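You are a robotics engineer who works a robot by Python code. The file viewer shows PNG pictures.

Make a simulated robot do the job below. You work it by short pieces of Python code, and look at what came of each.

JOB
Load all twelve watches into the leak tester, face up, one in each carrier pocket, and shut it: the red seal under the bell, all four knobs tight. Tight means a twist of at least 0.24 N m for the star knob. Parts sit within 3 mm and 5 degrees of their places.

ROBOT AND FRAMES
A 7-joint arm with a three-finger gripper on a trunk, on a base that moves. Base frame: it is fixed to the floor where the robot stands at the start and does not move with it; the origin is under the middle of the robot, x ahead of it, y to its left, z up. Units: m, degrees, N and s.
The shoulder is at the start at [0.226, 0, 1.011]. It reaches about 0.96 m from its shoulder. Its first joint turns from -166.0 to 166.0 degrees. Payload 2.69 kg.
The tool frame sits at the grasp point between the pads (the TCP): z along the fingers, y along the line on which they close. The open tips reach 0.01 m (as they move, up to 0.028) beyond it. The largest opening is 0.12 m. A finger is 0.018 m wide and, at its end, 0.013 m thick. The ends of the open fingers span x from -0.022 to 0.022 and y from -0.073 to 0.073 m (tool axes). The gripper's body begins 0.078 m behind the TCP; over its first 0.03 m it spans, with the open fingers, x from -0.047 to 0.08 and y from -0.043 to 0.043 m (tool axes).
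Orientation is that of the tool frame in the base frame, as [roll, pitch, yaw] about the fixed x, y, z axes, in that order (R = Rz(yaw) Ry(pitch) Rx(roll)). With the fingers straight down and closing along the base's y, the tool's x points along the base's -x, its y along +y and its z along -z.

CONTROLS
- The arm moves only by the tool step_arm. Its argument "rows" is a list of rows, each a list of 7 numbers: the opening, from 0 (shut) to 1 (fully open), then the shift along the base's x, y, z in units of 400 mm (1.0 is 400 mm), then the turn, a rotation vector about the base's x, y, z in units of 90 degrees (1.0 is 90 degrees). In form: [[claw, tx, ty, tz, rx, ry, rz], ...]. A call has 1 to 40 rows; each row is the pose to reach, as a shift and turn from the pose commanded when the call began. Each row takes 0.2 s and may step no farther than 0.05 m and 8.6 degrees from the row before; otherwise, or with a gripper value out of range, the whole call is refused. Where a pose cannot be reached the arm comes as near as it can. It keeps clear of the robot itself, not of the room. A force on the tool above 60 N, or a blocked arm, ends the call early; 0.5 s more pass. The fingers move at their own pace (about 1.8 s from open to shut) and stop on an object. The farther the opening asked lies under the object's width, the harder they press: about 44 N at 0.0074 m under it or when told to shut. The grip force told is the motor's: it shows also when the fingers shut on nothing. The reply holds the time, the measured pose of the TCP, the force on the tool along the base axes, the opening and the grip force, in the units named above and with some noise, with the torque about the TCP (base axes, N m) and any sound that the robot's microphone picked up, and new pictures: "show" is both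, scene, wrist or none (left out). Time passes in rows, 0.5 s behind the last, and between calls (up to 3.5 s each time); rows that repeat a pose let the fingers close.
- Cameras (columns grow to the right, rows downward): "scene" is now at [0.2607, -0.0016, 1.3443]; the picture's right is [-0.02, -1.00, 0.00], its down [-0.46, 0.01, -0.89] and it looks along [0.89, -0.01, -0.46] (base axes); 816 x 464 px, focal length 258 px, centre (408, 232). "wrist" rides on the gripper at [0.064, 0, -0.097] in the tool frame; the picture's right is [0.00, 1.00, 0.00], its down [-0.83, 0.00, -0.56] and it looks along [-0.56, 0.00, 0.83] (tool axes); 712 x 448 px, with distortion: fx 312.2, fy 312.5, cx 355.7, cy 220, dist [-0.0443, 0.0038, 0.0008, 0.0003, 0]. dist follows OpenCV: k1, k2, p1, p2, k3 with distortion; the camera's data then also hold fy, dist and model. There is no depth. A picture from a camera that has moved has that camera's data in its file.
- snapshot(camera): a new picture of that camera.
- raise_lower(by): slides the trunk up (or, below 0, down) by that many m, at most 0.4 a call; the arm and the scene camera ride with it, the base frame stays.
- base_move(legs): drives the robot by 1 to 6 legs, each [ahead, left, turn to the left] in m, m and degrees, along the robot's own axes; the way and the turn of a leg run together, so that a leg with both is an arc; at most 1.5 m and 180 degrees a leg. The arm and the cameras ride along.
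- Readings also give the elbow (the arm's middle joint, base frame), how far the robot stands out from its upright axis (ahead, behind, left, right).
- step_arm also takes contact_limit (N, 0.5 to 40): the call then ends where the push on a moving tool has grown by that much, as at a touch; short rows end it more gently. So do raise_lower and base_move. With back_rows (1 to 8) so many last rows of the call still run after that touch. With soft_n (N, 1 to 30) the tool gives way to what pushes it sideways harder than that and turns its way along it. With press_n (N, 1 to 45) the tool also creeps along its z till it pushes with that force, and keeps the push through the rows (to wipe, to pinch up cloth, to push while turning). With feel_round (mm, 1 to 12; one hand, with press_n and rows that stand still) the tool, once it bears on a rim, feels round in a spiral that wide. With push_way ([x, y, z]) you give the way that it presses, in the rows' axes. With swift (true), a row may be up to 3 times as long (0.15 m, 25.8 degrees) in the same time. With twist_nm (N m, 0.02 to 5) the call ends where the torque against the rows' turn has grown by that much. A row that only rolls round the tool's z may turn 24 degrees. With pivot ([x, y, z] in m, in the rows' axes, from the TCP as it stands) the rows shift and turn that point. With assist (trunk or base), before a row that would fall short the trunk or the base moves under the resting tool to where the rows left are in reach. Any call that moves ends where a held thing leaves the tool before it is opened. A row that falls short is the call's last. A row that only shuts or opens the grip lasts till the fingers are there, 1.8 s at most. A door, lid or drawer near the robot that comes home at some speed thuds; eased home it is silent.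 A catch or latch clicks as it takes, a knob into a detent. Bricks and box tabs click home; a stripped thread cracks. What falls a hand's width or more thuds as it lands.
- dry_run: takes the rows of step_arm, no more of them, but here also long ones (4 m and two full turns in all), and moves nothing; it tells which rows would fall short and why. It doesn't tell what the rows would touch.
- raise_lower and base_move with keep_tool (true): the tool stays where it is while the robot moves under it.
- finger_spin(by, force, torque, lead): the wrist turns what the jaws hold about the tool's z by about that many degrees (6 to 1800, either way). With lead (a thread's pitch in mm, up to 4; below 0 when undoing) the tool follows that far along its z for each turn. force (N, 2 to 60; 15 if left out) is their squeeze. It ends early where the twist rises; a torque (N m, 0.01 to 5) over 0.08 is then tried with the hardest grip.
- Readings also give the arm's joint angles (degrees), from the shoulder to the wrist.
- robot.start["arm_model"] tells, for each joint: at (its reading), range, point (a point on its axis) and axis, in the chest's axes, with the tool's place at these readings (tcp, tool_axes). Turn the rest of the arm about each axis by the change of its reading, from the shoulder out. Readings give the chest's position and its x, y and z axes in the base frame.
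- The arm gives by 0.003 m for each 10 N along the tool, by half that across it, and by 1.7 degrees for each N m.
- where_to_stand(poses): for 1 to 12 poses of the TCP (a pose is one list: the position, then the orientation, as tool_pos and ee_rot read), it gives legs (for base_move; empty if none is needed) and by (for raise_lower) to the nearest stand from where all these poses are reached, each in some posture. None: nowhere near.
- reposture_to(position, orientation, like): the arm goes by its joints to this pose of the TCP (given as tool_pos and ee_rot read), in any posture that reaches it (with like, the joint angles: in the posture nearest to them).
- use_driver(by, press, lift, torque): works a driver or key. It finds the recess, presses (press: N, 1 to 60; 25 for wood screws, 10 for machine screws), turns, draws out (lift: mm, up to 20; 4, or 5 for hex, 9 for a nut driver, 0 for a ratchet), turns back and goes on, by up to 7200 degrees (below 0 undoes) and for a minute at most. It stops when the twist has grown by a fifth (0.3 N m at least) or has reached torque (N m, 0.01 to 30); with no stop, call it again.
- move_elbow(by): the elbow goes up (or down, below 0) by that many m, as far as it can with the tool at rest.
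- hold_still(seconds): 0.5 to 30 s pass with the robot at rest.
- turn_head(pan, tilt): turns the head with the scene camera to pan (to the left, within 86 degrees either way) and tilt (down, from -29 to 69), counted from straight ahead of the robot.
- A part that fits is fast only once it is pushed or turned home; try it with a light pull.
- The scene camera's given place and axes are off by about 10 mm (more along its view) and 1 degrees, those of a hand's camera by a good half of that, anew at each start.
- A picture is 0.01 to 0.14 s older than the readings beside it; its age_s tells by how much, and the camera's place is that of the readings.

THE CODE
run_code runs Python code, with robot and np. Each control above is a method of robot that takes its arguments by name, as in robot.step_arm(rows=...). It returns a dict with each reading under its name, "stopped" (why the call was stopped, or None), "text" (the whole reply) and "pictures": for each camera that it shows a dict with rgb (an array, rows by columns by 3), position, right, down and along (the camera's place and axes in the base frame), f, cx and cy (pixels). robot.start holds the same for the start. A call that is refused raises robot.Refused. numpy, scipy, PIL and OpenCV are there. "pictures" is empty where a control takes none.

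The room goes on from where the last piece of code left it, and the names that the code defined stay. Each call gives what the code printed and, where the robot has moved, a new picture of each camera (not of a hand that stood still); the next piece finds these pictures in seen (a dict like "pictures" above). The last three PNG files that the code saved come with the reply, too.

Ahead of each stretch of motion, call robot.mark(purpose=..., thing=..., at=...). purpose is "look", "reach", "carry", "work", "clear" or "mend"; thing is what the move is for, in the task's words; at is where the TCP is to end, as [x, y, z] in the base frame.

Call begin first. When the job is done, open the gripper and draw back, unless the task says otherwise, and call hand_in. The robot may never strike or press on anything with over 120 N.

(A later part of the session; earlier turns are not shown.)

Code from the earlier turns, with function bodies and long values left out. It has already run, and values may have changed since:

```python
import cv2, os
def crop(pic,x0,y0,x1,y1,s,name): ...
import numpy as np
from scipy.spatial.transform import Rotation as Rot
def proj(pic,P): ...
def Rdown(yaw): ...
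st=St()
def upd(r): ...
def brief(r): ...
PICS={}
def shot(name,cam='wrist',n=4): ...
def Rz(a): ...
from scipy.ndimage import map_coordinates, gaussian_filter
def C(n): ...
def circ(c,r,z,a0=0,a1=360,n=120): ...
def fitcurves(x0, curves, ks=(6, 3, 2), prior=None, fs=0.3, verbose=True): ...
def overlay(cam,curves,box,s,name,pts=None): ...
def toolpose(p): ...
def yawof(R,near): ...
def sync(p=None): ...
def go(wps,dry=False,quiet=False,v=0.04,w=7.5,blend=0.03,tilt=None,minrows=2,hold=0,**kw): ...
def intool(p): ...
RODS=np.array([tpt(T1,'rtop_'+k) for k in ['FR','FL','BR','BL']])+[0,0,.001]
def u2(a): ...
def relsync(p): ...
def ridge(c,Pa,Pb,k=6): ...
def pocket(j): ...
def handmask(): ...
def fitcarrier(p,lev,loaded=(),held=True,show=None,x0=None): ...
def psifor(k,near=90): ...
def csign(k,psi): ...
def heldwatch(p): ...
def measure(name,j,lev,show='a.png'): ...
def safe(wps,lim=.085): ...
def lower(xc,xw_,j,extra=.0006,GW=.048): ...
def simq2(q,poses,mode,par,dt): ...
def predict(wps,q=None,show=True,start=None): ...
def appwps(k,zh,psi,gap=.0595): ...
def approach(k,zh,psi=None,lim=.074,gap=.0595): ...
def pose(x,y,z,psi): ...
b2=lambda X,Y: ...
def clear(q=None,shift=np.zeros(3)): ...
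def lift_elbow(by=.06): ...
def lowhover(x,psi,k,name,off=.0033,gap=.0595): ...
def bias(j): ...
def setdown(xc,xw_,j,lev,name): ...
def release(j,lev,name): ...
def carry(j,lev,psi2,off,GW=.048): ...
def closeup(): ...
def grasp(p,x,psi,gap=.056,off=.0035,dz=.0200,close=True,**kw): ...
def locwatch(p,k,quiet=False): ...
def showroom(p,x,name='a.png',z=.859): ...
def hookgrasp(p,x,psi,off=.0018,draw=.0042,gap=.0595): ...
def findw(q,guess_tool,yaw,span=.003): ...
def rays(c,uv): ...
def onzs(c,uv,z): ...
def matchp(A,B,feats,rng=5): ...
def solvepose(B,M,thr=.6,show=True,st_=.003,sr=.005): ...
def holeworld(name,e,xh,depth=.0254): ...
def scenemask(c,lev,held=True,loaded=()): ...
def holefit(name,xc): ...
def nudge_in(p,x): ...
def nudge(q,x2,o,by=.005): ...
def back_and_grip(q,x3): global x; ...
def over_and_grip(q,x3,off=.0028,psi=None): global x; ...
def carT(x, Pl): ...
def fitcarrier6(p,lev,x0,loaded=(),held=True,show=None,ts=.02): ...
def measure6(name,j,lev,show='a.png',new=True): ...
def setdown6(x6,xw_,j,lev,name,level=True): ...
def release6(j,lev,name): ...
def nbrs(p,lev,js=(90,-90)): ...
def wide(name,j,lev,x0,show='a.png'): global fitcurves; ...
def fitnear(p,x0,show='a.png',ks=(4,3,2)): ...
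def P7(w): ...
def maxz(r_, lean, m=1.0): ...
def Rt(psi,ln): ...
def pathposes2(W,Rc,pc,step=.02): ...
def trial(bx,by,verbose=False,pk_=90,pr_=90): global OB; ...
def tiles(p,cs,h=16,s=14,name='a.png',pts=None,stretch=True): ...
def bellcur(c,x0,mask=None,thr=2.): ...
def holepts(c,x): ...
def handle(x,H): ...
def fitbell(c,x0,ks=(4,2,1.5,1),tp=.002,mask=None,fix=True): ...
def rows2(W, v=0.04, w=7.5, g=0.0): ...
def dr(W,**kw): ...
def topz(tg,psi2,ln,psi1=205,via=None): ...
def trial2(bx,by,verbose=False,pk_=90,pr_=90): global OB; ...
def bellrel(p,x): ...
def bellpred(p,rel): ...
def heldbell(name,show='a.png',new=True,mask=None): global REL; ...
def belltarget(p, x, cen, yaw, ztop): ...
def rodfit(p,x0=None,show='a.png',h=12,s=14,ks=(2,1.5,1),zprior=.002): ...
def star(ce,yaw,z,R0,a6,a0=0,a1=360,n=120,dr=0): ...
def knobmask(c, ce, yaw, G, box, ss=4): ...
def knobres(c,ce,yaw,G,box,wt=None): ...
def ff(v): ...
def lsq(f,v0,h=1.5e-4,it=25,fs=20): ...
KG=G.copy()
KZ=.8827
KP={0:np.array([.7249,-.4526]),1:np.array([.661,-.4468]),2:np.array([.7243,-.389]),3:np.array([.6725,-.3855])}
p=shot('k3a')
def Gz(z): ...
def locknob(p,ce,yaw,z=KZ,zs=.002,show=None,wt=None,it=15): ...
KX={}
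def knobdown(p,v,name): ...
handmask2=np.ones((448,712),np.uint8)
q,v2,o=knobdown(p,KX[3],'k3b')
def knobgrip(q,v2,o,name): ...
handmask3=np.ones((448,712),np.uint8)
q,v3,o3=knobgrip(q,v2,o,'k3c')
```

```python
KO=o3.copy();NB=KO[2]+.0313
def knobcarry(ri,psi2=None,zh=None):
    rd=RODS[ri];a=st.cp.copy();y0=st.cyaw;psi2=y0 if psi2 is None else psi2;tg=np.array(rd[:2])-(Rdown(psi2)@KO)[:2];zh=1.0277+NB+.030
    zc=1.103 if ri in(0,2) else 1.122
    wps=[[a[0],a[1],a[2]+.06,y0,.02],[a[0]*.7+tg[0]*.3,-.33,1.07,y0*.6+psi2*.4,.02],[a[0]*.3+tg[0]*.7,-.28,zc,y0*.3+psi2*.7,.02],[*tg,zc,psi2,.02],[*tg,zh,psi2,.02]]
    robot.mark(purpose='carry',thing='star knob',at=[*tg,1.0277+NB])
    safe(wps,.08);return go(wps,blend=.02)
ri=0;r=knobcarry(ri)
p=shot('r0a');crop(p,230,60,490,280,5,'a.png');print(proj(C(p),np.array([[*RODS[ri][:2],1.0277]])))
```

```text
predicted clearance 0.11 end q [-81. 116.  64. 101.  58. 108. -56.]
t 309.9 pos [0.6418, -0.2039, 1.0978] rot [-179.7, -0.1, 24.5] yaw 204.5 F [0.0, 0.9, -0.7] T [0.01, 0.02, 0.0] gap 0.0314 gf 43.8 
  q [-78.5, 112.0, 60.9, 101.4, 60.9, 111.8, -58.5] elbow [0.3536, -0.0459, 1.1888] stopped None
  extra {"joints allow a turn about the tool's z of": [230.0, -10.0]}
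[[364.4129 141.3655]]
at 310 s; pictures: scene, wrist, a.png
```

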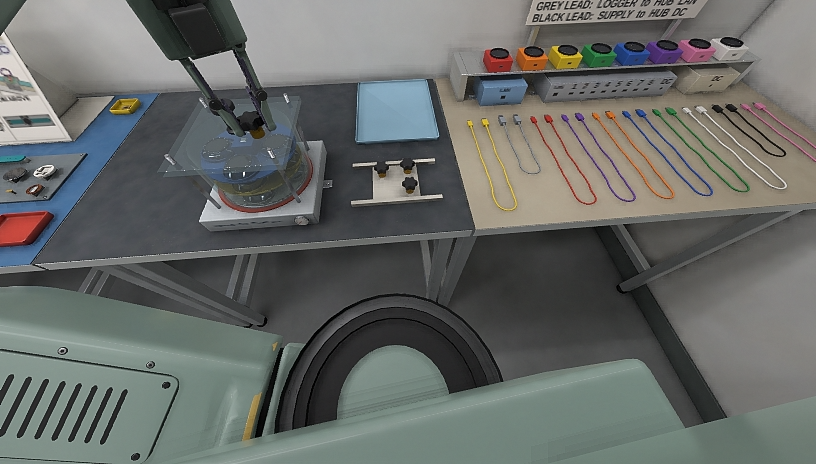

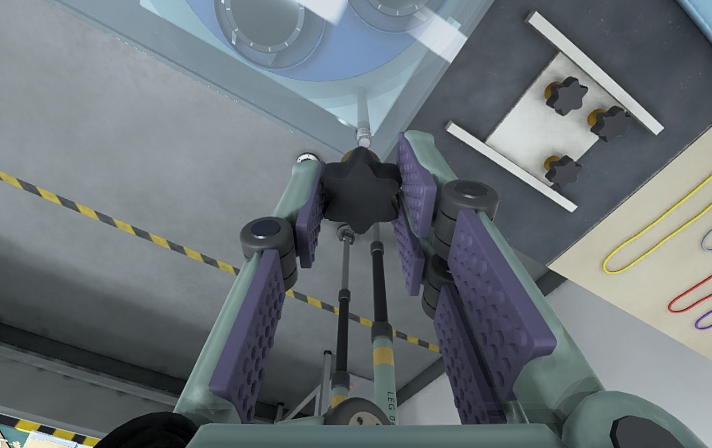

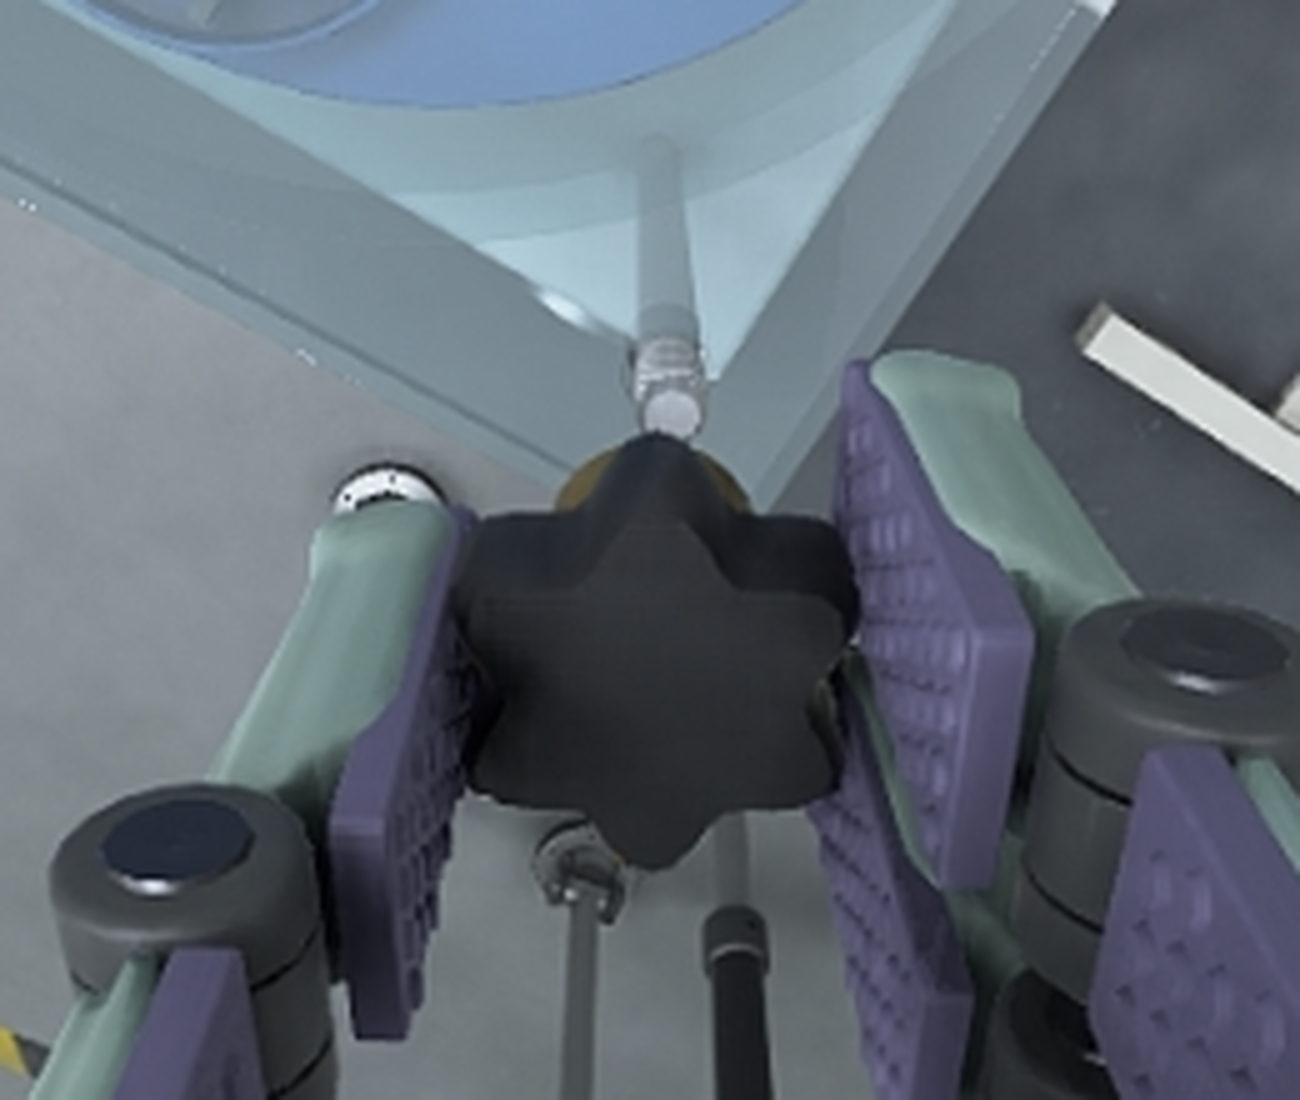

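```python
SG={0:(-1,-1),1:(-1,1),2:(1,-1),3:(1,1)}
ZT=1.0277;ZP=ZT-.0163;PY=-5.45
def rodtop(p,ri,show='a.png'):
    c=C(p);Ig=c['rgb'].astype(float).mean(2);best=None
    km=knobsil(p)
    for dx in np.arange(-.003,.0031,.0005):
        for dy in np.arange(-.003,.0031,.0005):
            ce=np.array(RODS[ri][:2])+[dx,dy];a_=proj(c,circ(ce,.0024,ZT,n=24));b_=proj(c,circ(ce,.0036,ZT,n=24));ok=km[b_[:,1].round().astype(int),b_[:,0].round().astype(int)]
            D=(map_coordinates(Ig,a_.T[::-1],order=1)-map_coordinates(Ig,b_.T[::-1],order=1))[ok];s=np.clip(D,-15,15).sum()
            if best is None or s>best[0]: best=(s,ce)
    x=fitcurves(best[1],[(c,Ig,lambda x:(circ(x,.003,ZT,n=30),circ(x,.002,ZT,n=30)),1,3,km)],ks=(1,1),fs=.2)
    if show: tiles(p,[proj(c,np.r_[x,ZT])[0]],h=20,s=16,pts=[proj(c,circ(x,.003,ZT,n=30))],name=show)
    print('rod',x,(x-RODS[ri][:2])*1000);return x
def knobsil(p):
    c=intool(p);m=handmask().copy();m&=handmask3
    P_=np.r_[circ(KO,.0105,KO[2]+.0313,n=24)]
    cv2.fillConvexPoly(m,cv2.convexHull(proj(c,P_).astype(np.int32)),0)
    for dz in(0,.004,.008,.012): cv2.fillPoly(m,[proj(c,star(KO,0,KO[2]+dz,.0153,.0024,n=72)).round().astype(np.int32)],0)
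    cv2.fillPoly(m,[np.array([(236,215),(300,215),(300,290),(280,448),(190,448)]),np.array([(436,176),(505,176),(505,448),(436,448)])],0)
    return m.astype(bool)
def pedge(ce,ri,i,off,z):
    # the plate's edge i (0: facing along x, 1: along y) next to rod ri; off is its distance from the rod
    sx,sy=SG[ri];s=np.linspace(.012,-.11,60)
    L=np.c_[np.full(60,sx*off),sy*s] if i==0 else np.c_[sx*s,np.full(60,sy*off)]
    return np.c_[L@Rz(PY)[:2,:2].T+ce[:2],np.full(60,z)]
def edgecur(p,ri,fn,thr=3):
    c=C(p);Ig=c['rgb'].astype(float).mean(2);km=knobsil(p)
    return [(c,Ig,lambda x,i=i,b=b:(pedge(fn(x)[0],ri,i,fn(x)[1][2*i+b],ZP-b*.0115),pedge(fn(x)[0],ri,i,fn(x)[1][2*i+b]-.001,ZP-b*.0115)),0,thr if b==0 else 1.5,km) for i in(0,1) for b in(0,1)]
rd=rodtop(p,ri)
EO=fitcurves(np.full(4,.018),edgecur(p,ri,lambda x:(rd,x)),ks=(3,2,1),prior=lambda x:(x-.018)/.01);print(EO*1000)
overlay(C(p),[np.r_[pedge(rd,ri,0,EO[0],ZP),pedge(rd,ri,1,EO[2],ZP)],np.r_[pedge(rd,ri,0,EO[1],ZP-.0115),pedge(rd,ri,1,EO[3],ZP-.0115)]],(150,0,520,200),4,'b.png')
t,R=toolpose(p);nut=t+R@(KO+[0,0,.0313]);print('nut',nut,'to go',(np.r_[rd,ZT]-nut)*1000)
```

```text
n [20] med res 0.07
rod [ 0.6432 -0.2043] [-0.8888 -0.1427]
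n [51, 16, 42, 46] med res 0.09
[17.7337 17.9706 19.898  20.0601]
nut [ 0.6412 -0.2026  1.0569] to go [  1.9665  -1.77   -29.206 ]
at 310 s; pictures: a.png, b.png
```

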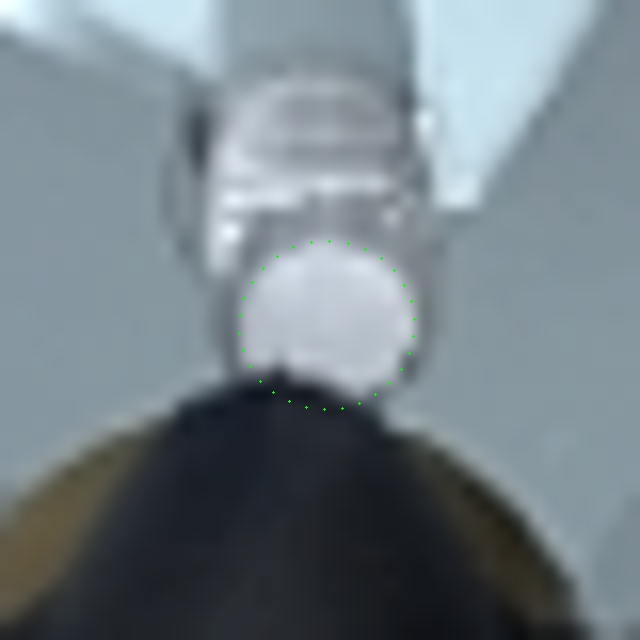

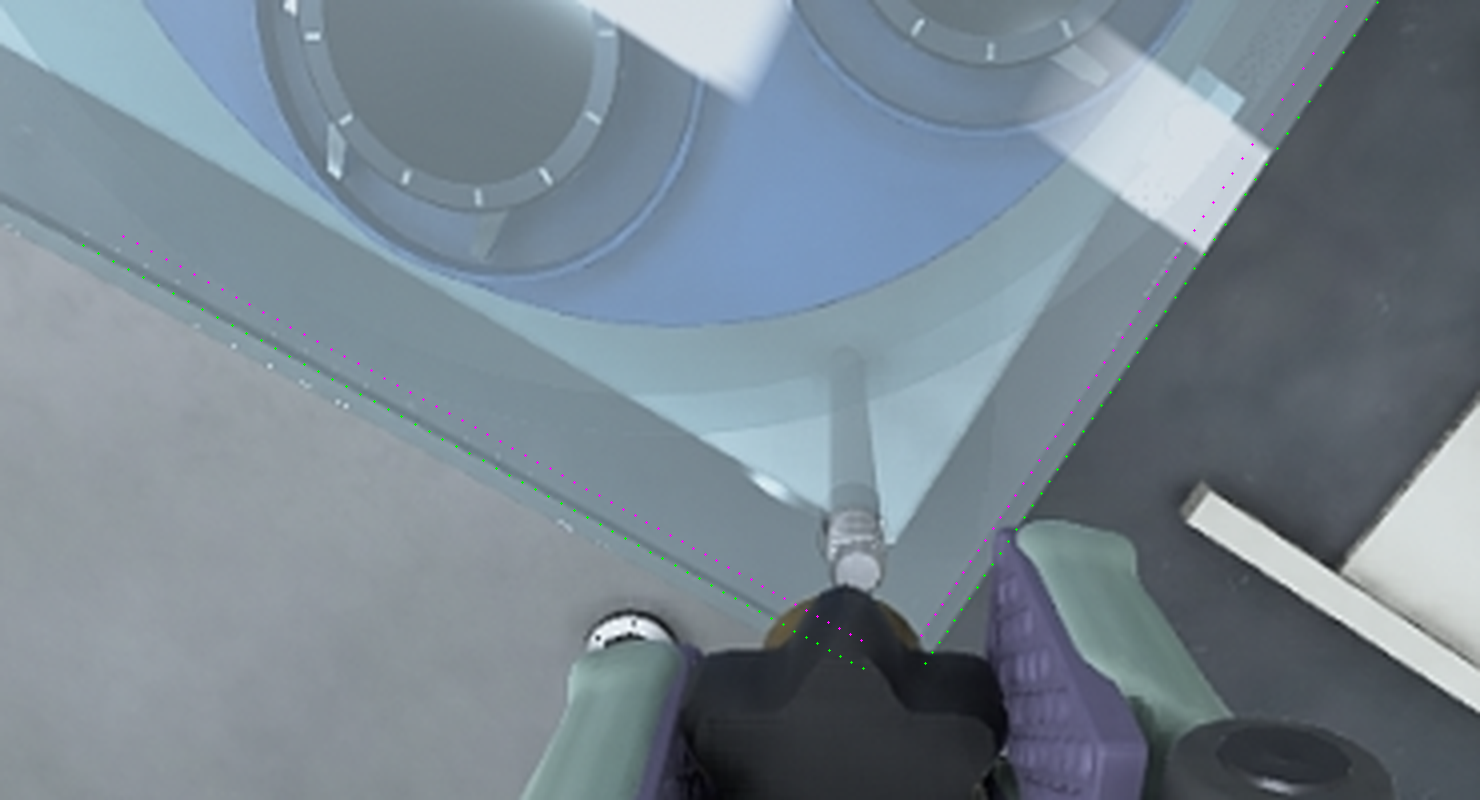

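```python
EO=fitcurves(np.full(4,.0205),edgecur(p,ri,lambda x:(rd,x)),ks=(1.5,1,1),prior=lambda x:(x-.0204)/.003);print(EO*1000)
def relrod(p,ri,rd0,EO,ks=(3,2,1),show='b.png',use=(0,2)):
    cur=edgecur(p,ri,lambda x:(x,EO));x=fitcurves(np.array(rd0),[cur[i] for i in use],ks=ks,prior=lambda x:(x-rd0)/.004)
    if show: overlay(C(p),[np.r_[pedge(x,ri,0,EO[0],ZP),pedge(x,ri,1,EO[2],ZP)],np.r_[pedge(x,ri,0,EO[1],ZP-.0115),pedge(x,ri,1,EO[3],ZP-.0115),circ(x,.004,.99,n=20),circ(x,.004,.95,n=20)]],(150,0,560,260),3.5,show)
    t,R=toolpose(p);nut=t+R@(KO+[0,0,.0313]);d=np.r_[x,ZT]-nut;print('rod',x,'to go',(d*1000).round(2));return x,d
d=np.r_[rd,ZT]-nut;a=st.cp+d+[0,0,.004]
r=go([[a[0],a[1],a[2]+.008,st.cyaw,.02],[*a,st.cyaw,.02]],v=.01,blend=.003)
p=shot('r0b');rd2,d=relrod(p,ri,rd,EO)
```

```text
n [43, 30, 42, 46] med res 0.07
[20.8843 20.7497 19.898  20.0601]
t 311.4 pos [0.6454, -0.2058, 1.0732] rot [-179.6, -0.2, 24.4] yaw 204.4 F [0.1, 0.4, 0.3] T [-0.01, 0.0, 0.0] gap 0.0314 gf 44.3 
  q [-78.7, 110.3, 62.8, 104.2, 62.5, 109.5, -59.5] elbow [0.355, -0.041, 1.1729] stopped None
  extra {"joints allow a turn about the tool's z of": [230.0, -20.0]}
n [34, 32] med res 0.10
rod [ 0.644  -0.2044] to go [-1.33  0.92 -3.89]
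at 311 s; pictures: scene, wrist, b.png
```

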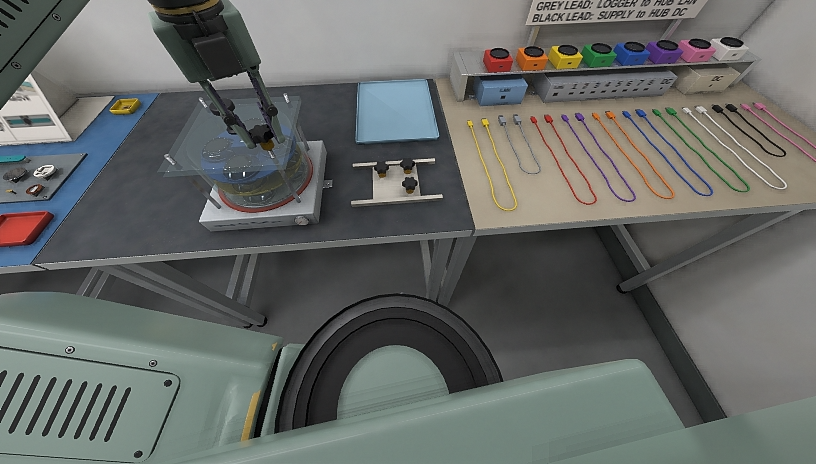

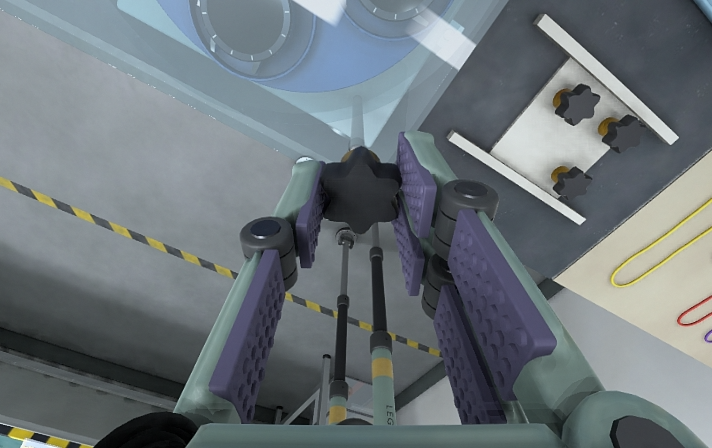

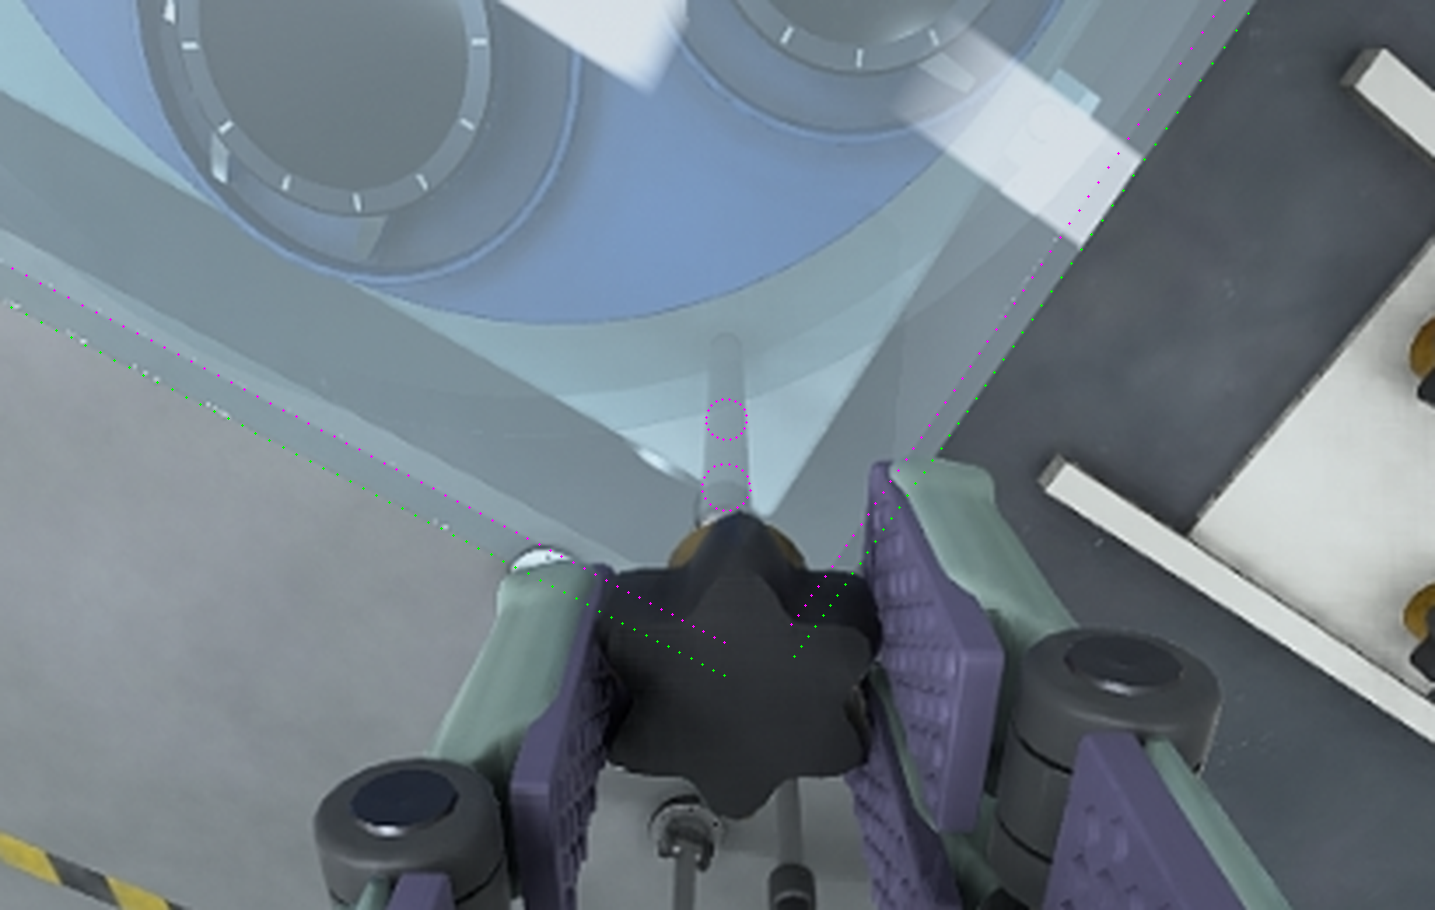

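```python
a=st.cp+np.r_[d[:2]*.9,0]
r=go([[a[0],a[1],a[2]-.001,st.cyaw,.02],[a[0],a[1],a[2]-.0205,st.cyaw,.02]],v=.0016,blend=.0003,contact_limit=4)
print(r['text'])
p=shot('r0c');rd3,d=relrod(p,ri,rd2,EO)
s=shot('sr0c','scene');crop(s,235,110,305,170,14,'c.png')
```

```text
t 314.3 pos [0.6442, -0.2039, 1.0585] rot [-179.6, -0.3, 24.4] yaw 204.4 F [1.9, 0.2, 0.3] T [0.06, -0.02, 0.01] gap 0.0314 gf 44.2 
  q [-79.3, 109.1, 63.8, 106.1, 63.6, 108.3, -59.8] elbow [0.3526, -0.0339, 1.1664] stopped stopped in row 12: the force on the tool changed by as much as was asked; the commanded pose now lies on the row's line, as far along as the tool got
  extra {"joints allow a turn about the tool's z of": [230.0, -30.0], 'stopped in row 12': "the force on the tool changed by as much as was asked; the commanded pose now lies on the row's line, as far along as the tool got"}
clock: 314.3
tool_pos: [0.6442, -0.2039, 1.0585]
ee_rot: [-179.6, -0.3, 24.4]
force: [1.9, 0.2, 0.3]
torque: [0.06, -0.02, 0.01]
finger_gap: 0.0314
grasp_force: 44.2
joint angles: [-79.3, 109.1, 63.8, 106.1, 63.6, 108.3, -59.8]
elbow: [0.3526, -0.0339, 1.1664]
joints allow a turn about the tool's z of: [230.0, -30.0]
trunk travel left (down, up): [-0.612, 0.002]
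robot x, y, heading: [0.0328, -0.3603, 0.6]
stands out: [0.696, 0.306, 0.397, 0.306]
chest position: [0.1592, -0.3619, 1.0355]
chest axes: [[1.0, 0.0046, 0.0], [-0.0046, 1.0, -0.0001], [0.0, 0.0001, 1.0]]
head pan, tilt: [-9.9, 58.0]
stopped in row 12: the force on the tool changed by as much as was asked; the commanded pose now lies on the row's line, as far along as the tool got
n [31, 27] med res 0.07
rod [ 0.6433 -0.2046] to go [-0.54 -0.51 10.15]
at 314 s; pictures: scene, wrist, b.png, c.png
```

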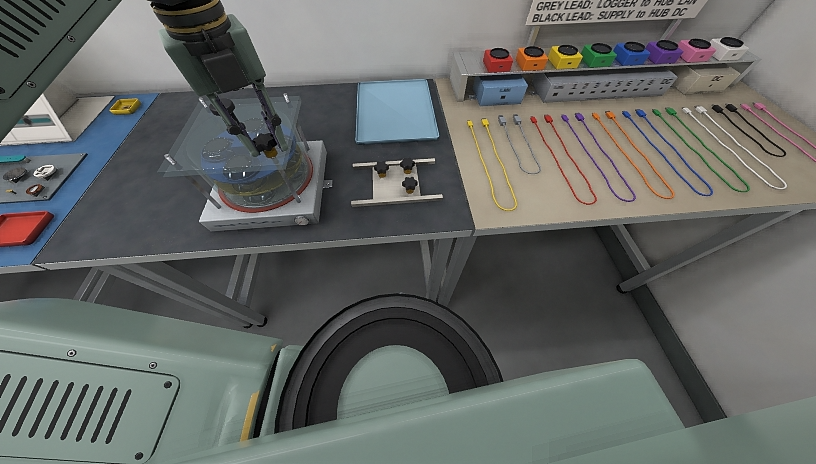

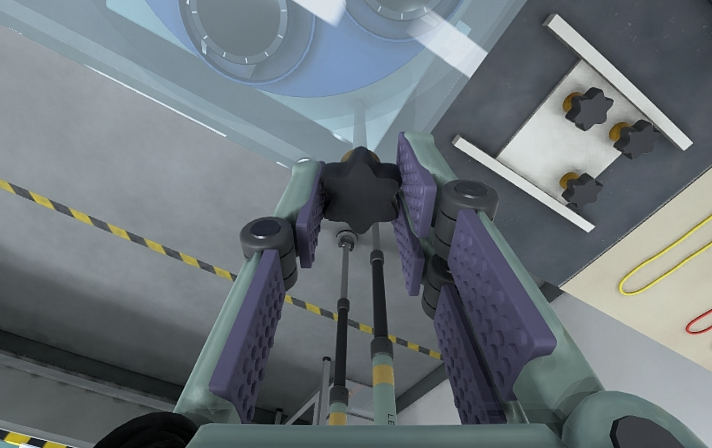

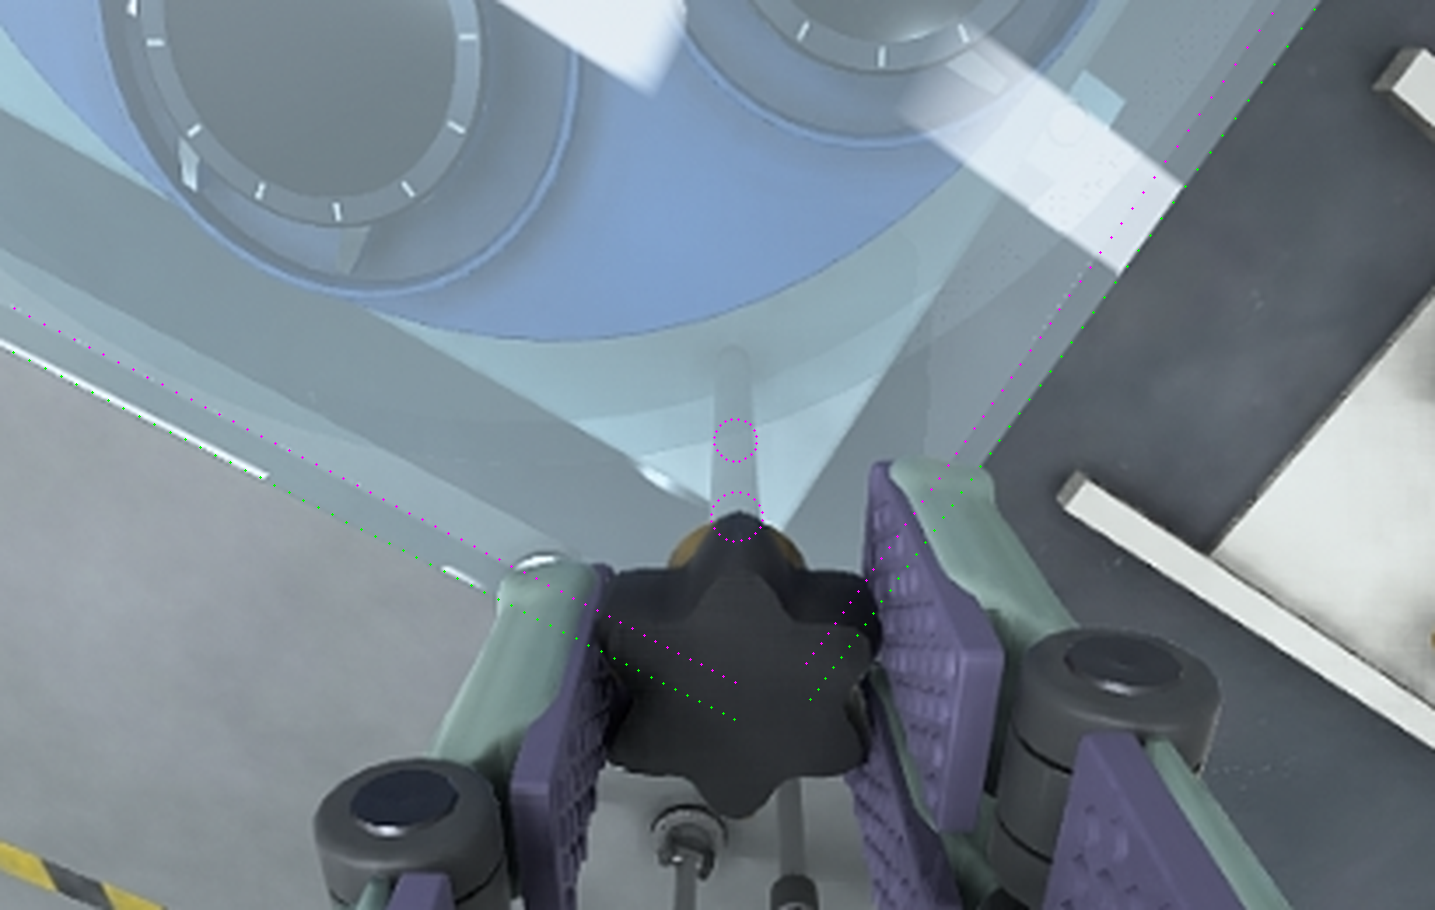

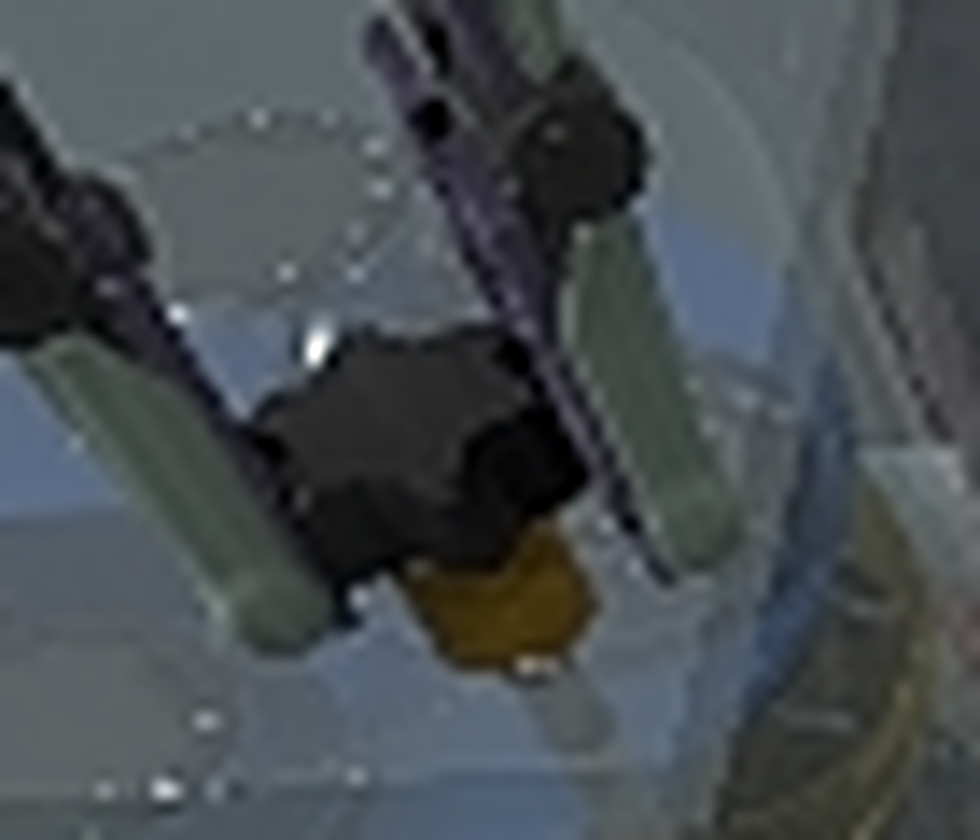

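```python
def roll(deg,step=15.,g=.02,hold=0,**kw):
    # clockwise seen from above, about the tool's own z
    n=int(np.ceil(abs(deg)/step));z=st.cR[:,2];rows=[]
    for i in range(1,n+1):
        rv=Rot.from_rotvec(z*np.radians(deg*i/n)).as_rotvec(degrees=True) if abs(deg)<=175 else z*deg*i/n
        rows.append([g/.12,0.,0.,0.,*map(float,rv/90)])
    rows+=[rows[-1]]*hold
    t=robot.dry_run(rows=rows)['text'];assert 'every row' in t,t
    y0=st.cyaw;r=robot.step_arm(rows=rows,**kw);st.g=g
    st.yaw=y0-deg if r['stopped'] is None else y0-deg/2;upd(r);sync();brief(r);return r
robot.mark(purpose='work',thing='star knob',at=list(st.cp-[0,0,.005]))
z0=toolpose(p)[0][2]
r=roll(170,step=14,press_n=5,twist_nm=.2)
p=shot('r0d');print(toolpose(p)[0],z0)
s=shot('sr0d','scene');crop(s,235,110,305,170,14,'c.png')
```

```text
t 317.4 pos [0.6436, -0.2052, 1.0569] rot [-179.7, -0.1, -145.2] yaw 34.8 F [0.6, 5.5, 3.9] T [-0.48, -0.17, 0.05] gap 0.0314 gf 43.9 
  q [-75.0, 101.0, 58.2, 106.0, 68.6, 116.2, 106.2] elbow [0.378, -0.0302, 1.1216] stopped None
  extra {"joints allow a turn about the tool's z of": [60.0, -80.0]}
[ 0.6444 -0.2049  1.0587] 1.0592977480709216
at 317 s; pictures: scene, wrist, c.png
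```

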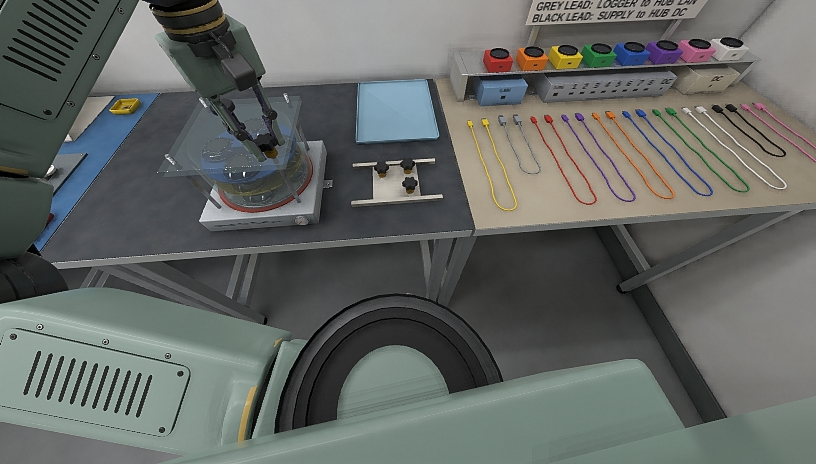

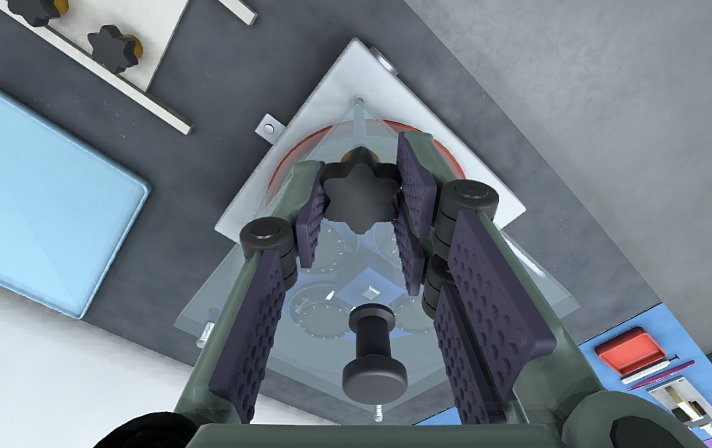

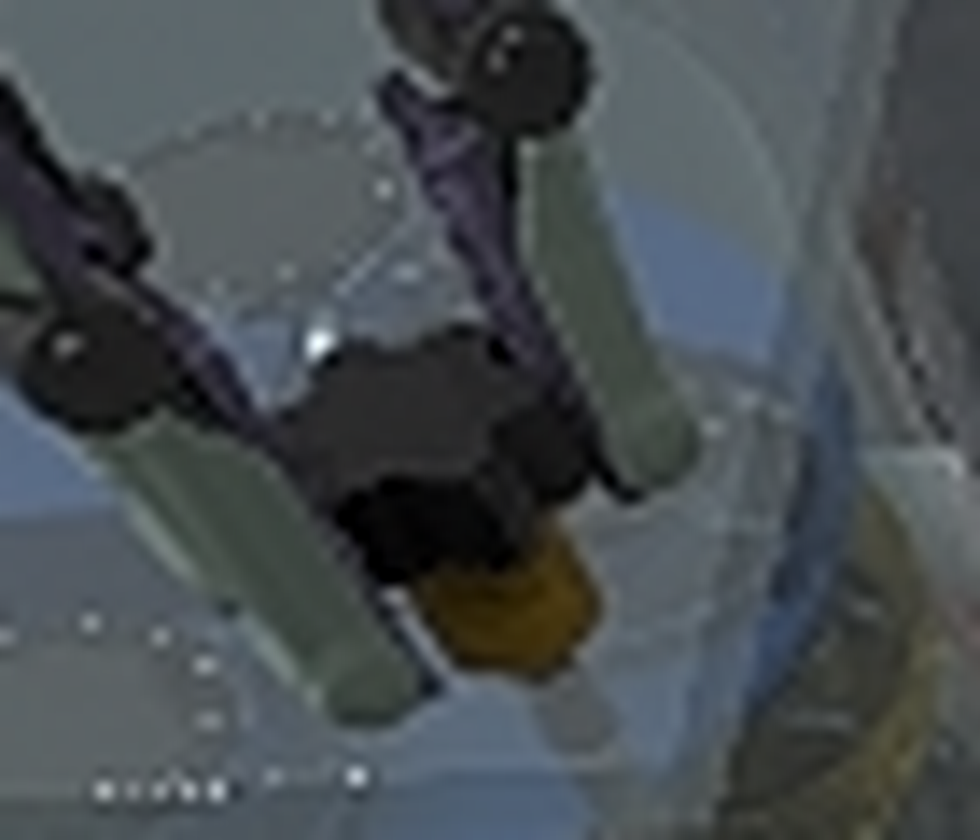

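```python
def stay(g,n=1,**kw):
    r=robot.step_arm(rows=[[g/.12,0,0,0,0,0,0]]*n,**kw);st.g=g;upd(r);return r
r=stay(.041);brief(r)
q=shot('r0e');t,R=toolpose(q);P0=t+R@KO
v3,o3=locknob(q,P0[:2],yawof(R,0),P0[2],show='a.png',wt=handmask2);print(t,R[:,2])
```

```text
t 318.3 pos [0.6436, -0.2051, 1.057] rot [-179.7, -0.1, -145.3] yaw 34.7 F [0.0, 1.1, 0.0] T [-0.01, -0.01, 0.02] gap 0.0407 gf 0.1 
  q [-75.0, 100.9, 58.1, 106.0, 68.6, 116.2, 106.3] elbow [0.378, -0.0302, 1.1216] stopped None
  extra {'mean force': [0.06, 0.39, 0.19], "joints allow a turn about the tool's z of": [60.0, -80.0]}
knob [ 0.6442 -0.2053 34.6695  1.0488] in tool [ 0.4 -0.2  9.9] yaw off -0.1
[ 0.6444 -0.2049  1.0586] [ 0.0035 -0.0038 -1.    ]
at 318 s; pictures: scene, wrist, a.png
```

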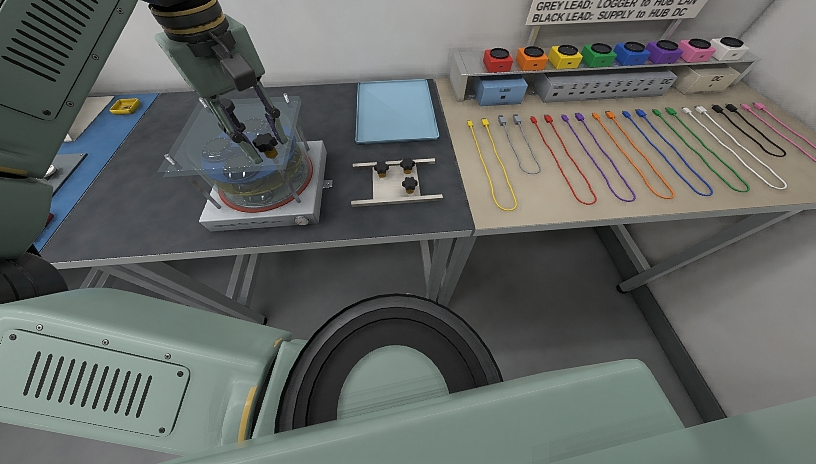

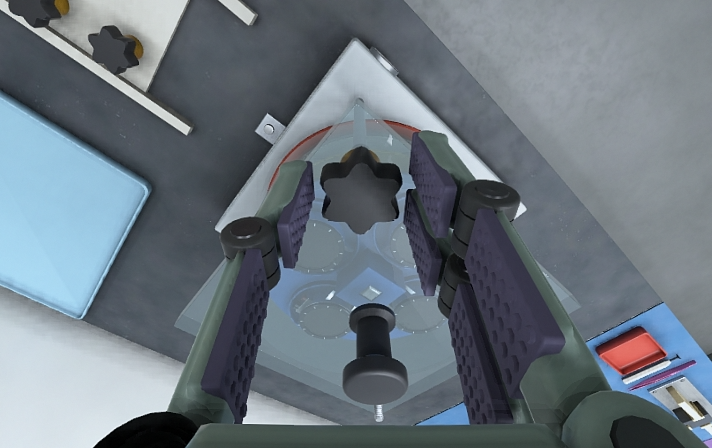

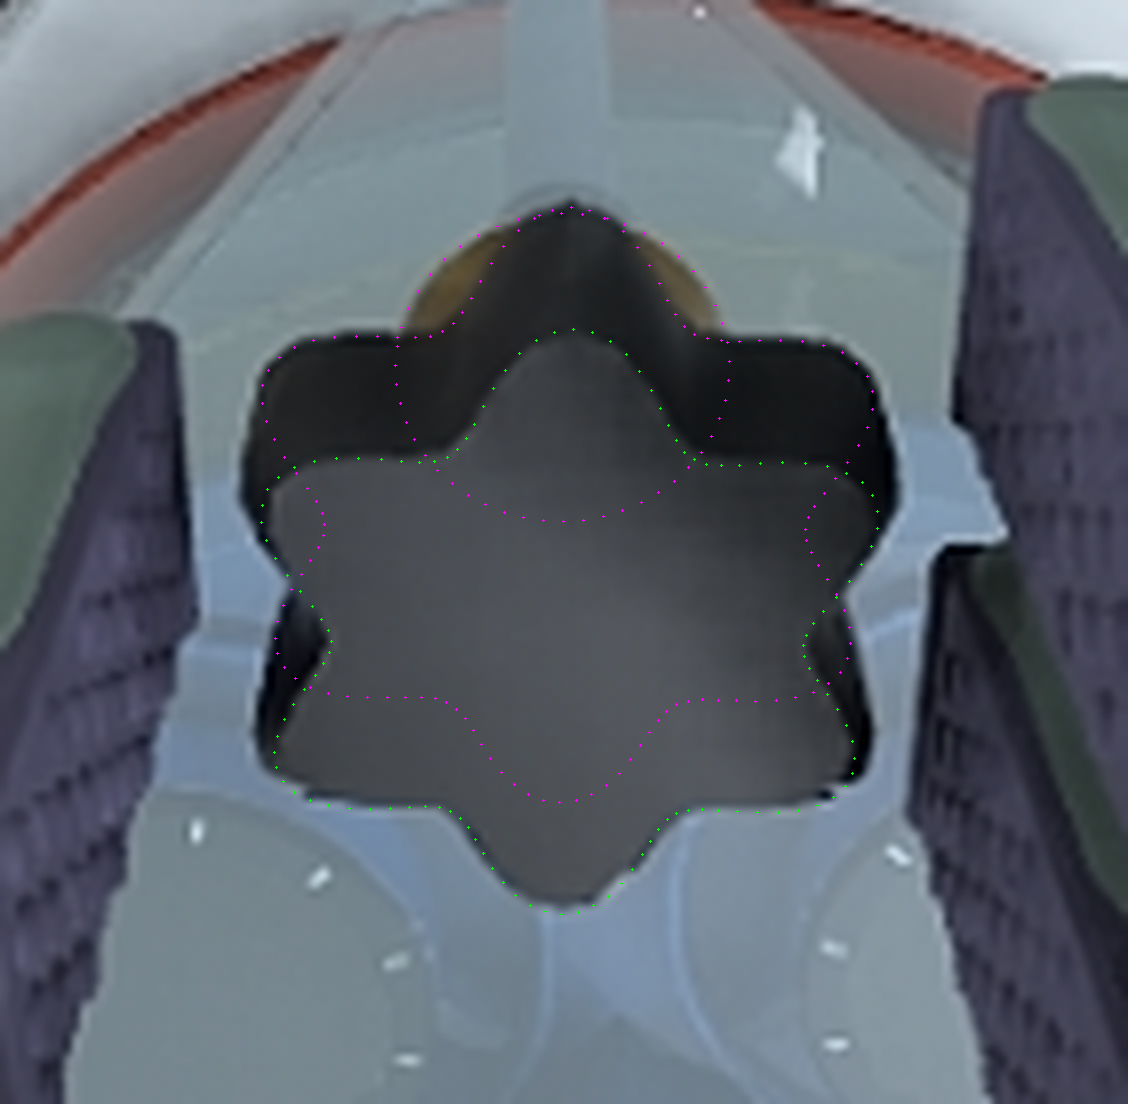

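```python
r=robot.finger_spin(by=1800,force=15,torque=.35,lead=1.25);print(r['text']);upd(r);st.g=r['finger_gap']
q=shot('r0f');sync(q);t,R=toolpose(q);P0=t+R@KO
s=shot('sr0f','scene');crop(s,235,110,305,170,14,'c.png');crop(q,280,110,450,260,6,'a.png')
```

```text
clock: 382.8
tool_pos: [0.6447, -0.2051, 1.0544]
ee_rot: [179.1, 0.2, 174.1]
force: [-0.2, 1.1, 0.3]
mean force: [0.33, -0.28, 0.19]
torque: [0.02, 0.03, 0.0]
finger_gap: 0.0457
grasp_force: 0.1
joint angles: [-75.5, 101.8, 59.1, 106.8, 68.8, 115.2, 147.0]
elbow: [0.3733, -0.0334, 1.1257]
trunk travel left (down, up): [-0.612, 0.001]
robot x, y, heading: [0.0328, -0.3603, 0.6]
stands out: [0.663, 0.306, 0.397, 0.306]
chest position: [0.1592, -0.3619, 1.0355]
chest axes: [[1.0, 0.0046, 0.0], [-0.0046, 1.0, 0.0], [0.0, 0.0, 1.0]]
head pan, tilt: [-9.9, 58.0]
fingers rolled: 460.0
strokes: 8
at 383 s; pictures: scene, wrist, c.png, a.png
```

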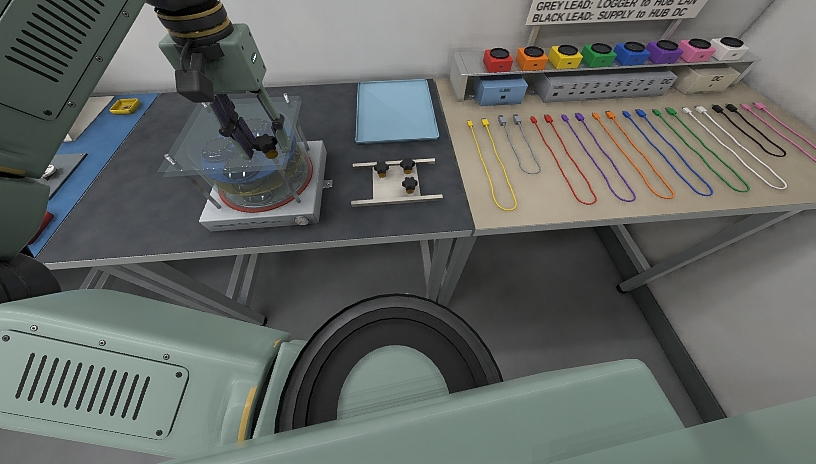

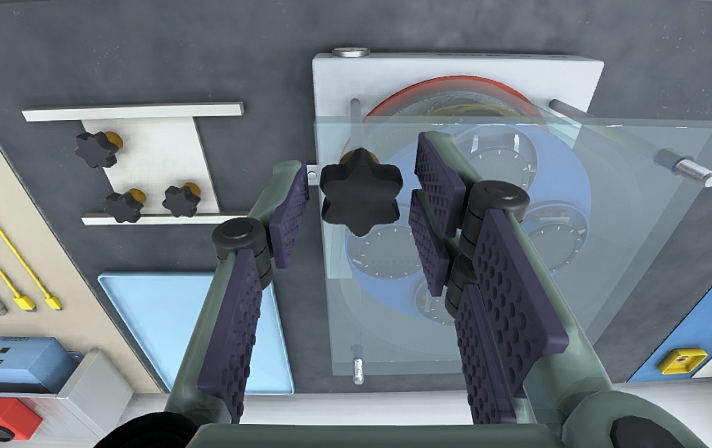

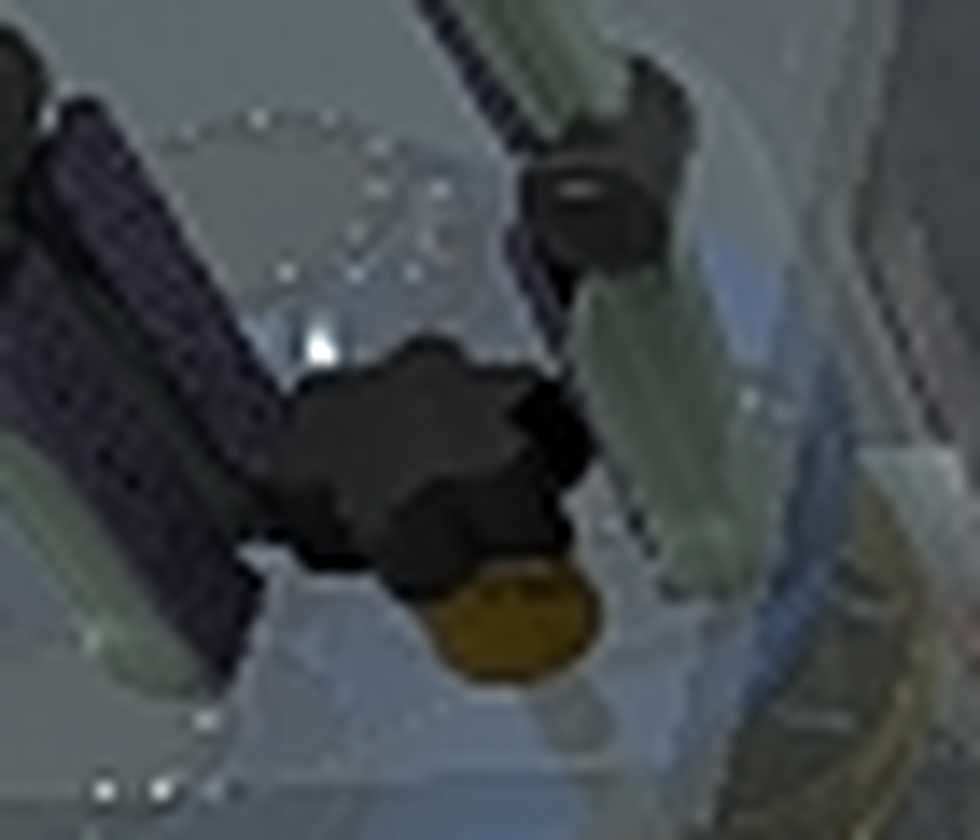

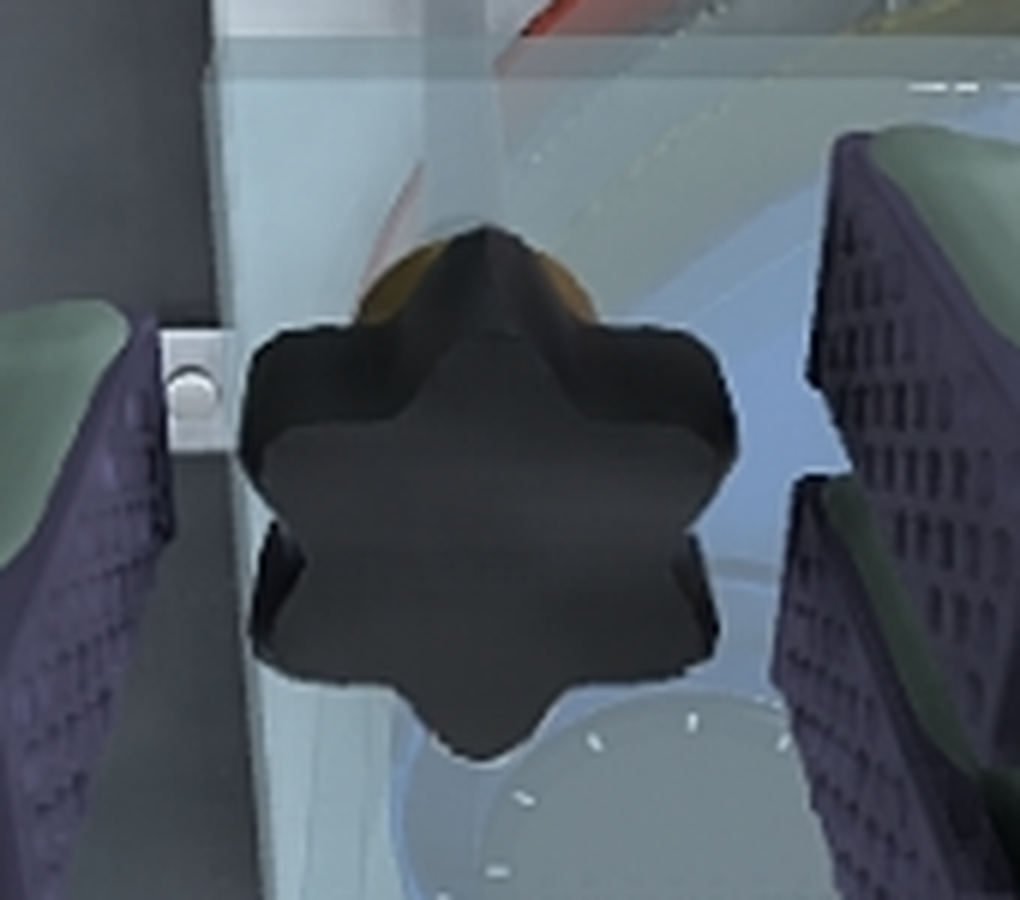

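```python
def nutpix(name,ri,z=1.017,rad=16):
    s=PICS[name];A=s['rgb'].astype(float);B=np.clip(A[...,0]-A[...,2],0,None)
    u=proj(s,np.array([[*RODS[ri][:2],z+.005]]))[0];x0,y0=int(u[0])-rad,int(u[1])-rad;Bc=B[y0:y0+2*rad,x0:x0+2*rad]
    return Bc,(x0,y0),u
for n in['sr0c','sr0d','sr0f']:
    s=PICS[n];Bc,o,u=nutpix(n,0);yy,xx=np.nonzero(Bc>35);cx=int(round(xx.mean()))
    e=[]
    for col in range(cx-2,cx+3):
        pr=Bc[:,col];i=np.nonzero(pr>35)[0].max();top=np.median(pr[i-2:i]);e.append(i-2+np.clip(pr[i-1:i+3]/top,0,1).sum()+.5+o[1])
    print(n,np.array(s['position']).round(4),cx+o[0],np.round(e,2),np.mean(e).round(2))
s=PICS['sr0f'];print(proj(s,np.array([[*RODS[0][:2],1.011],[*RODS[0][:2],1.021]])))
q=PICS['r0f'];t,R=toolpose(q);P0=t+R@KO;v3,o3=locknob(q,P0[:2],yawof(R,0),P0[2],wt=handmask2)
```

```text
sr0c [ 0.2649 -0.3743  1.3188] 271 [156.79 156.8  156.7  156.57 156.29] 156.63
sr0d [ 0.2647 -0.374   1.3189] 272 [156.92 157.01 157.12 157.   156.64] 156.94
sr0f [ 0.2649 -0.3743  1.3187] 271 [157.54 157.66 157.72 157.74 157.61] 157.65
[[273.782  156.9967]
 [271.1698 152.3998]]
knob [ 0.6426 -0.2054 -6.0236  1.0456] in tool [ 0.3 -0.1  8.6] yaw off -0.2
at 383 s; pictures: none, as the robot has not moved
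```

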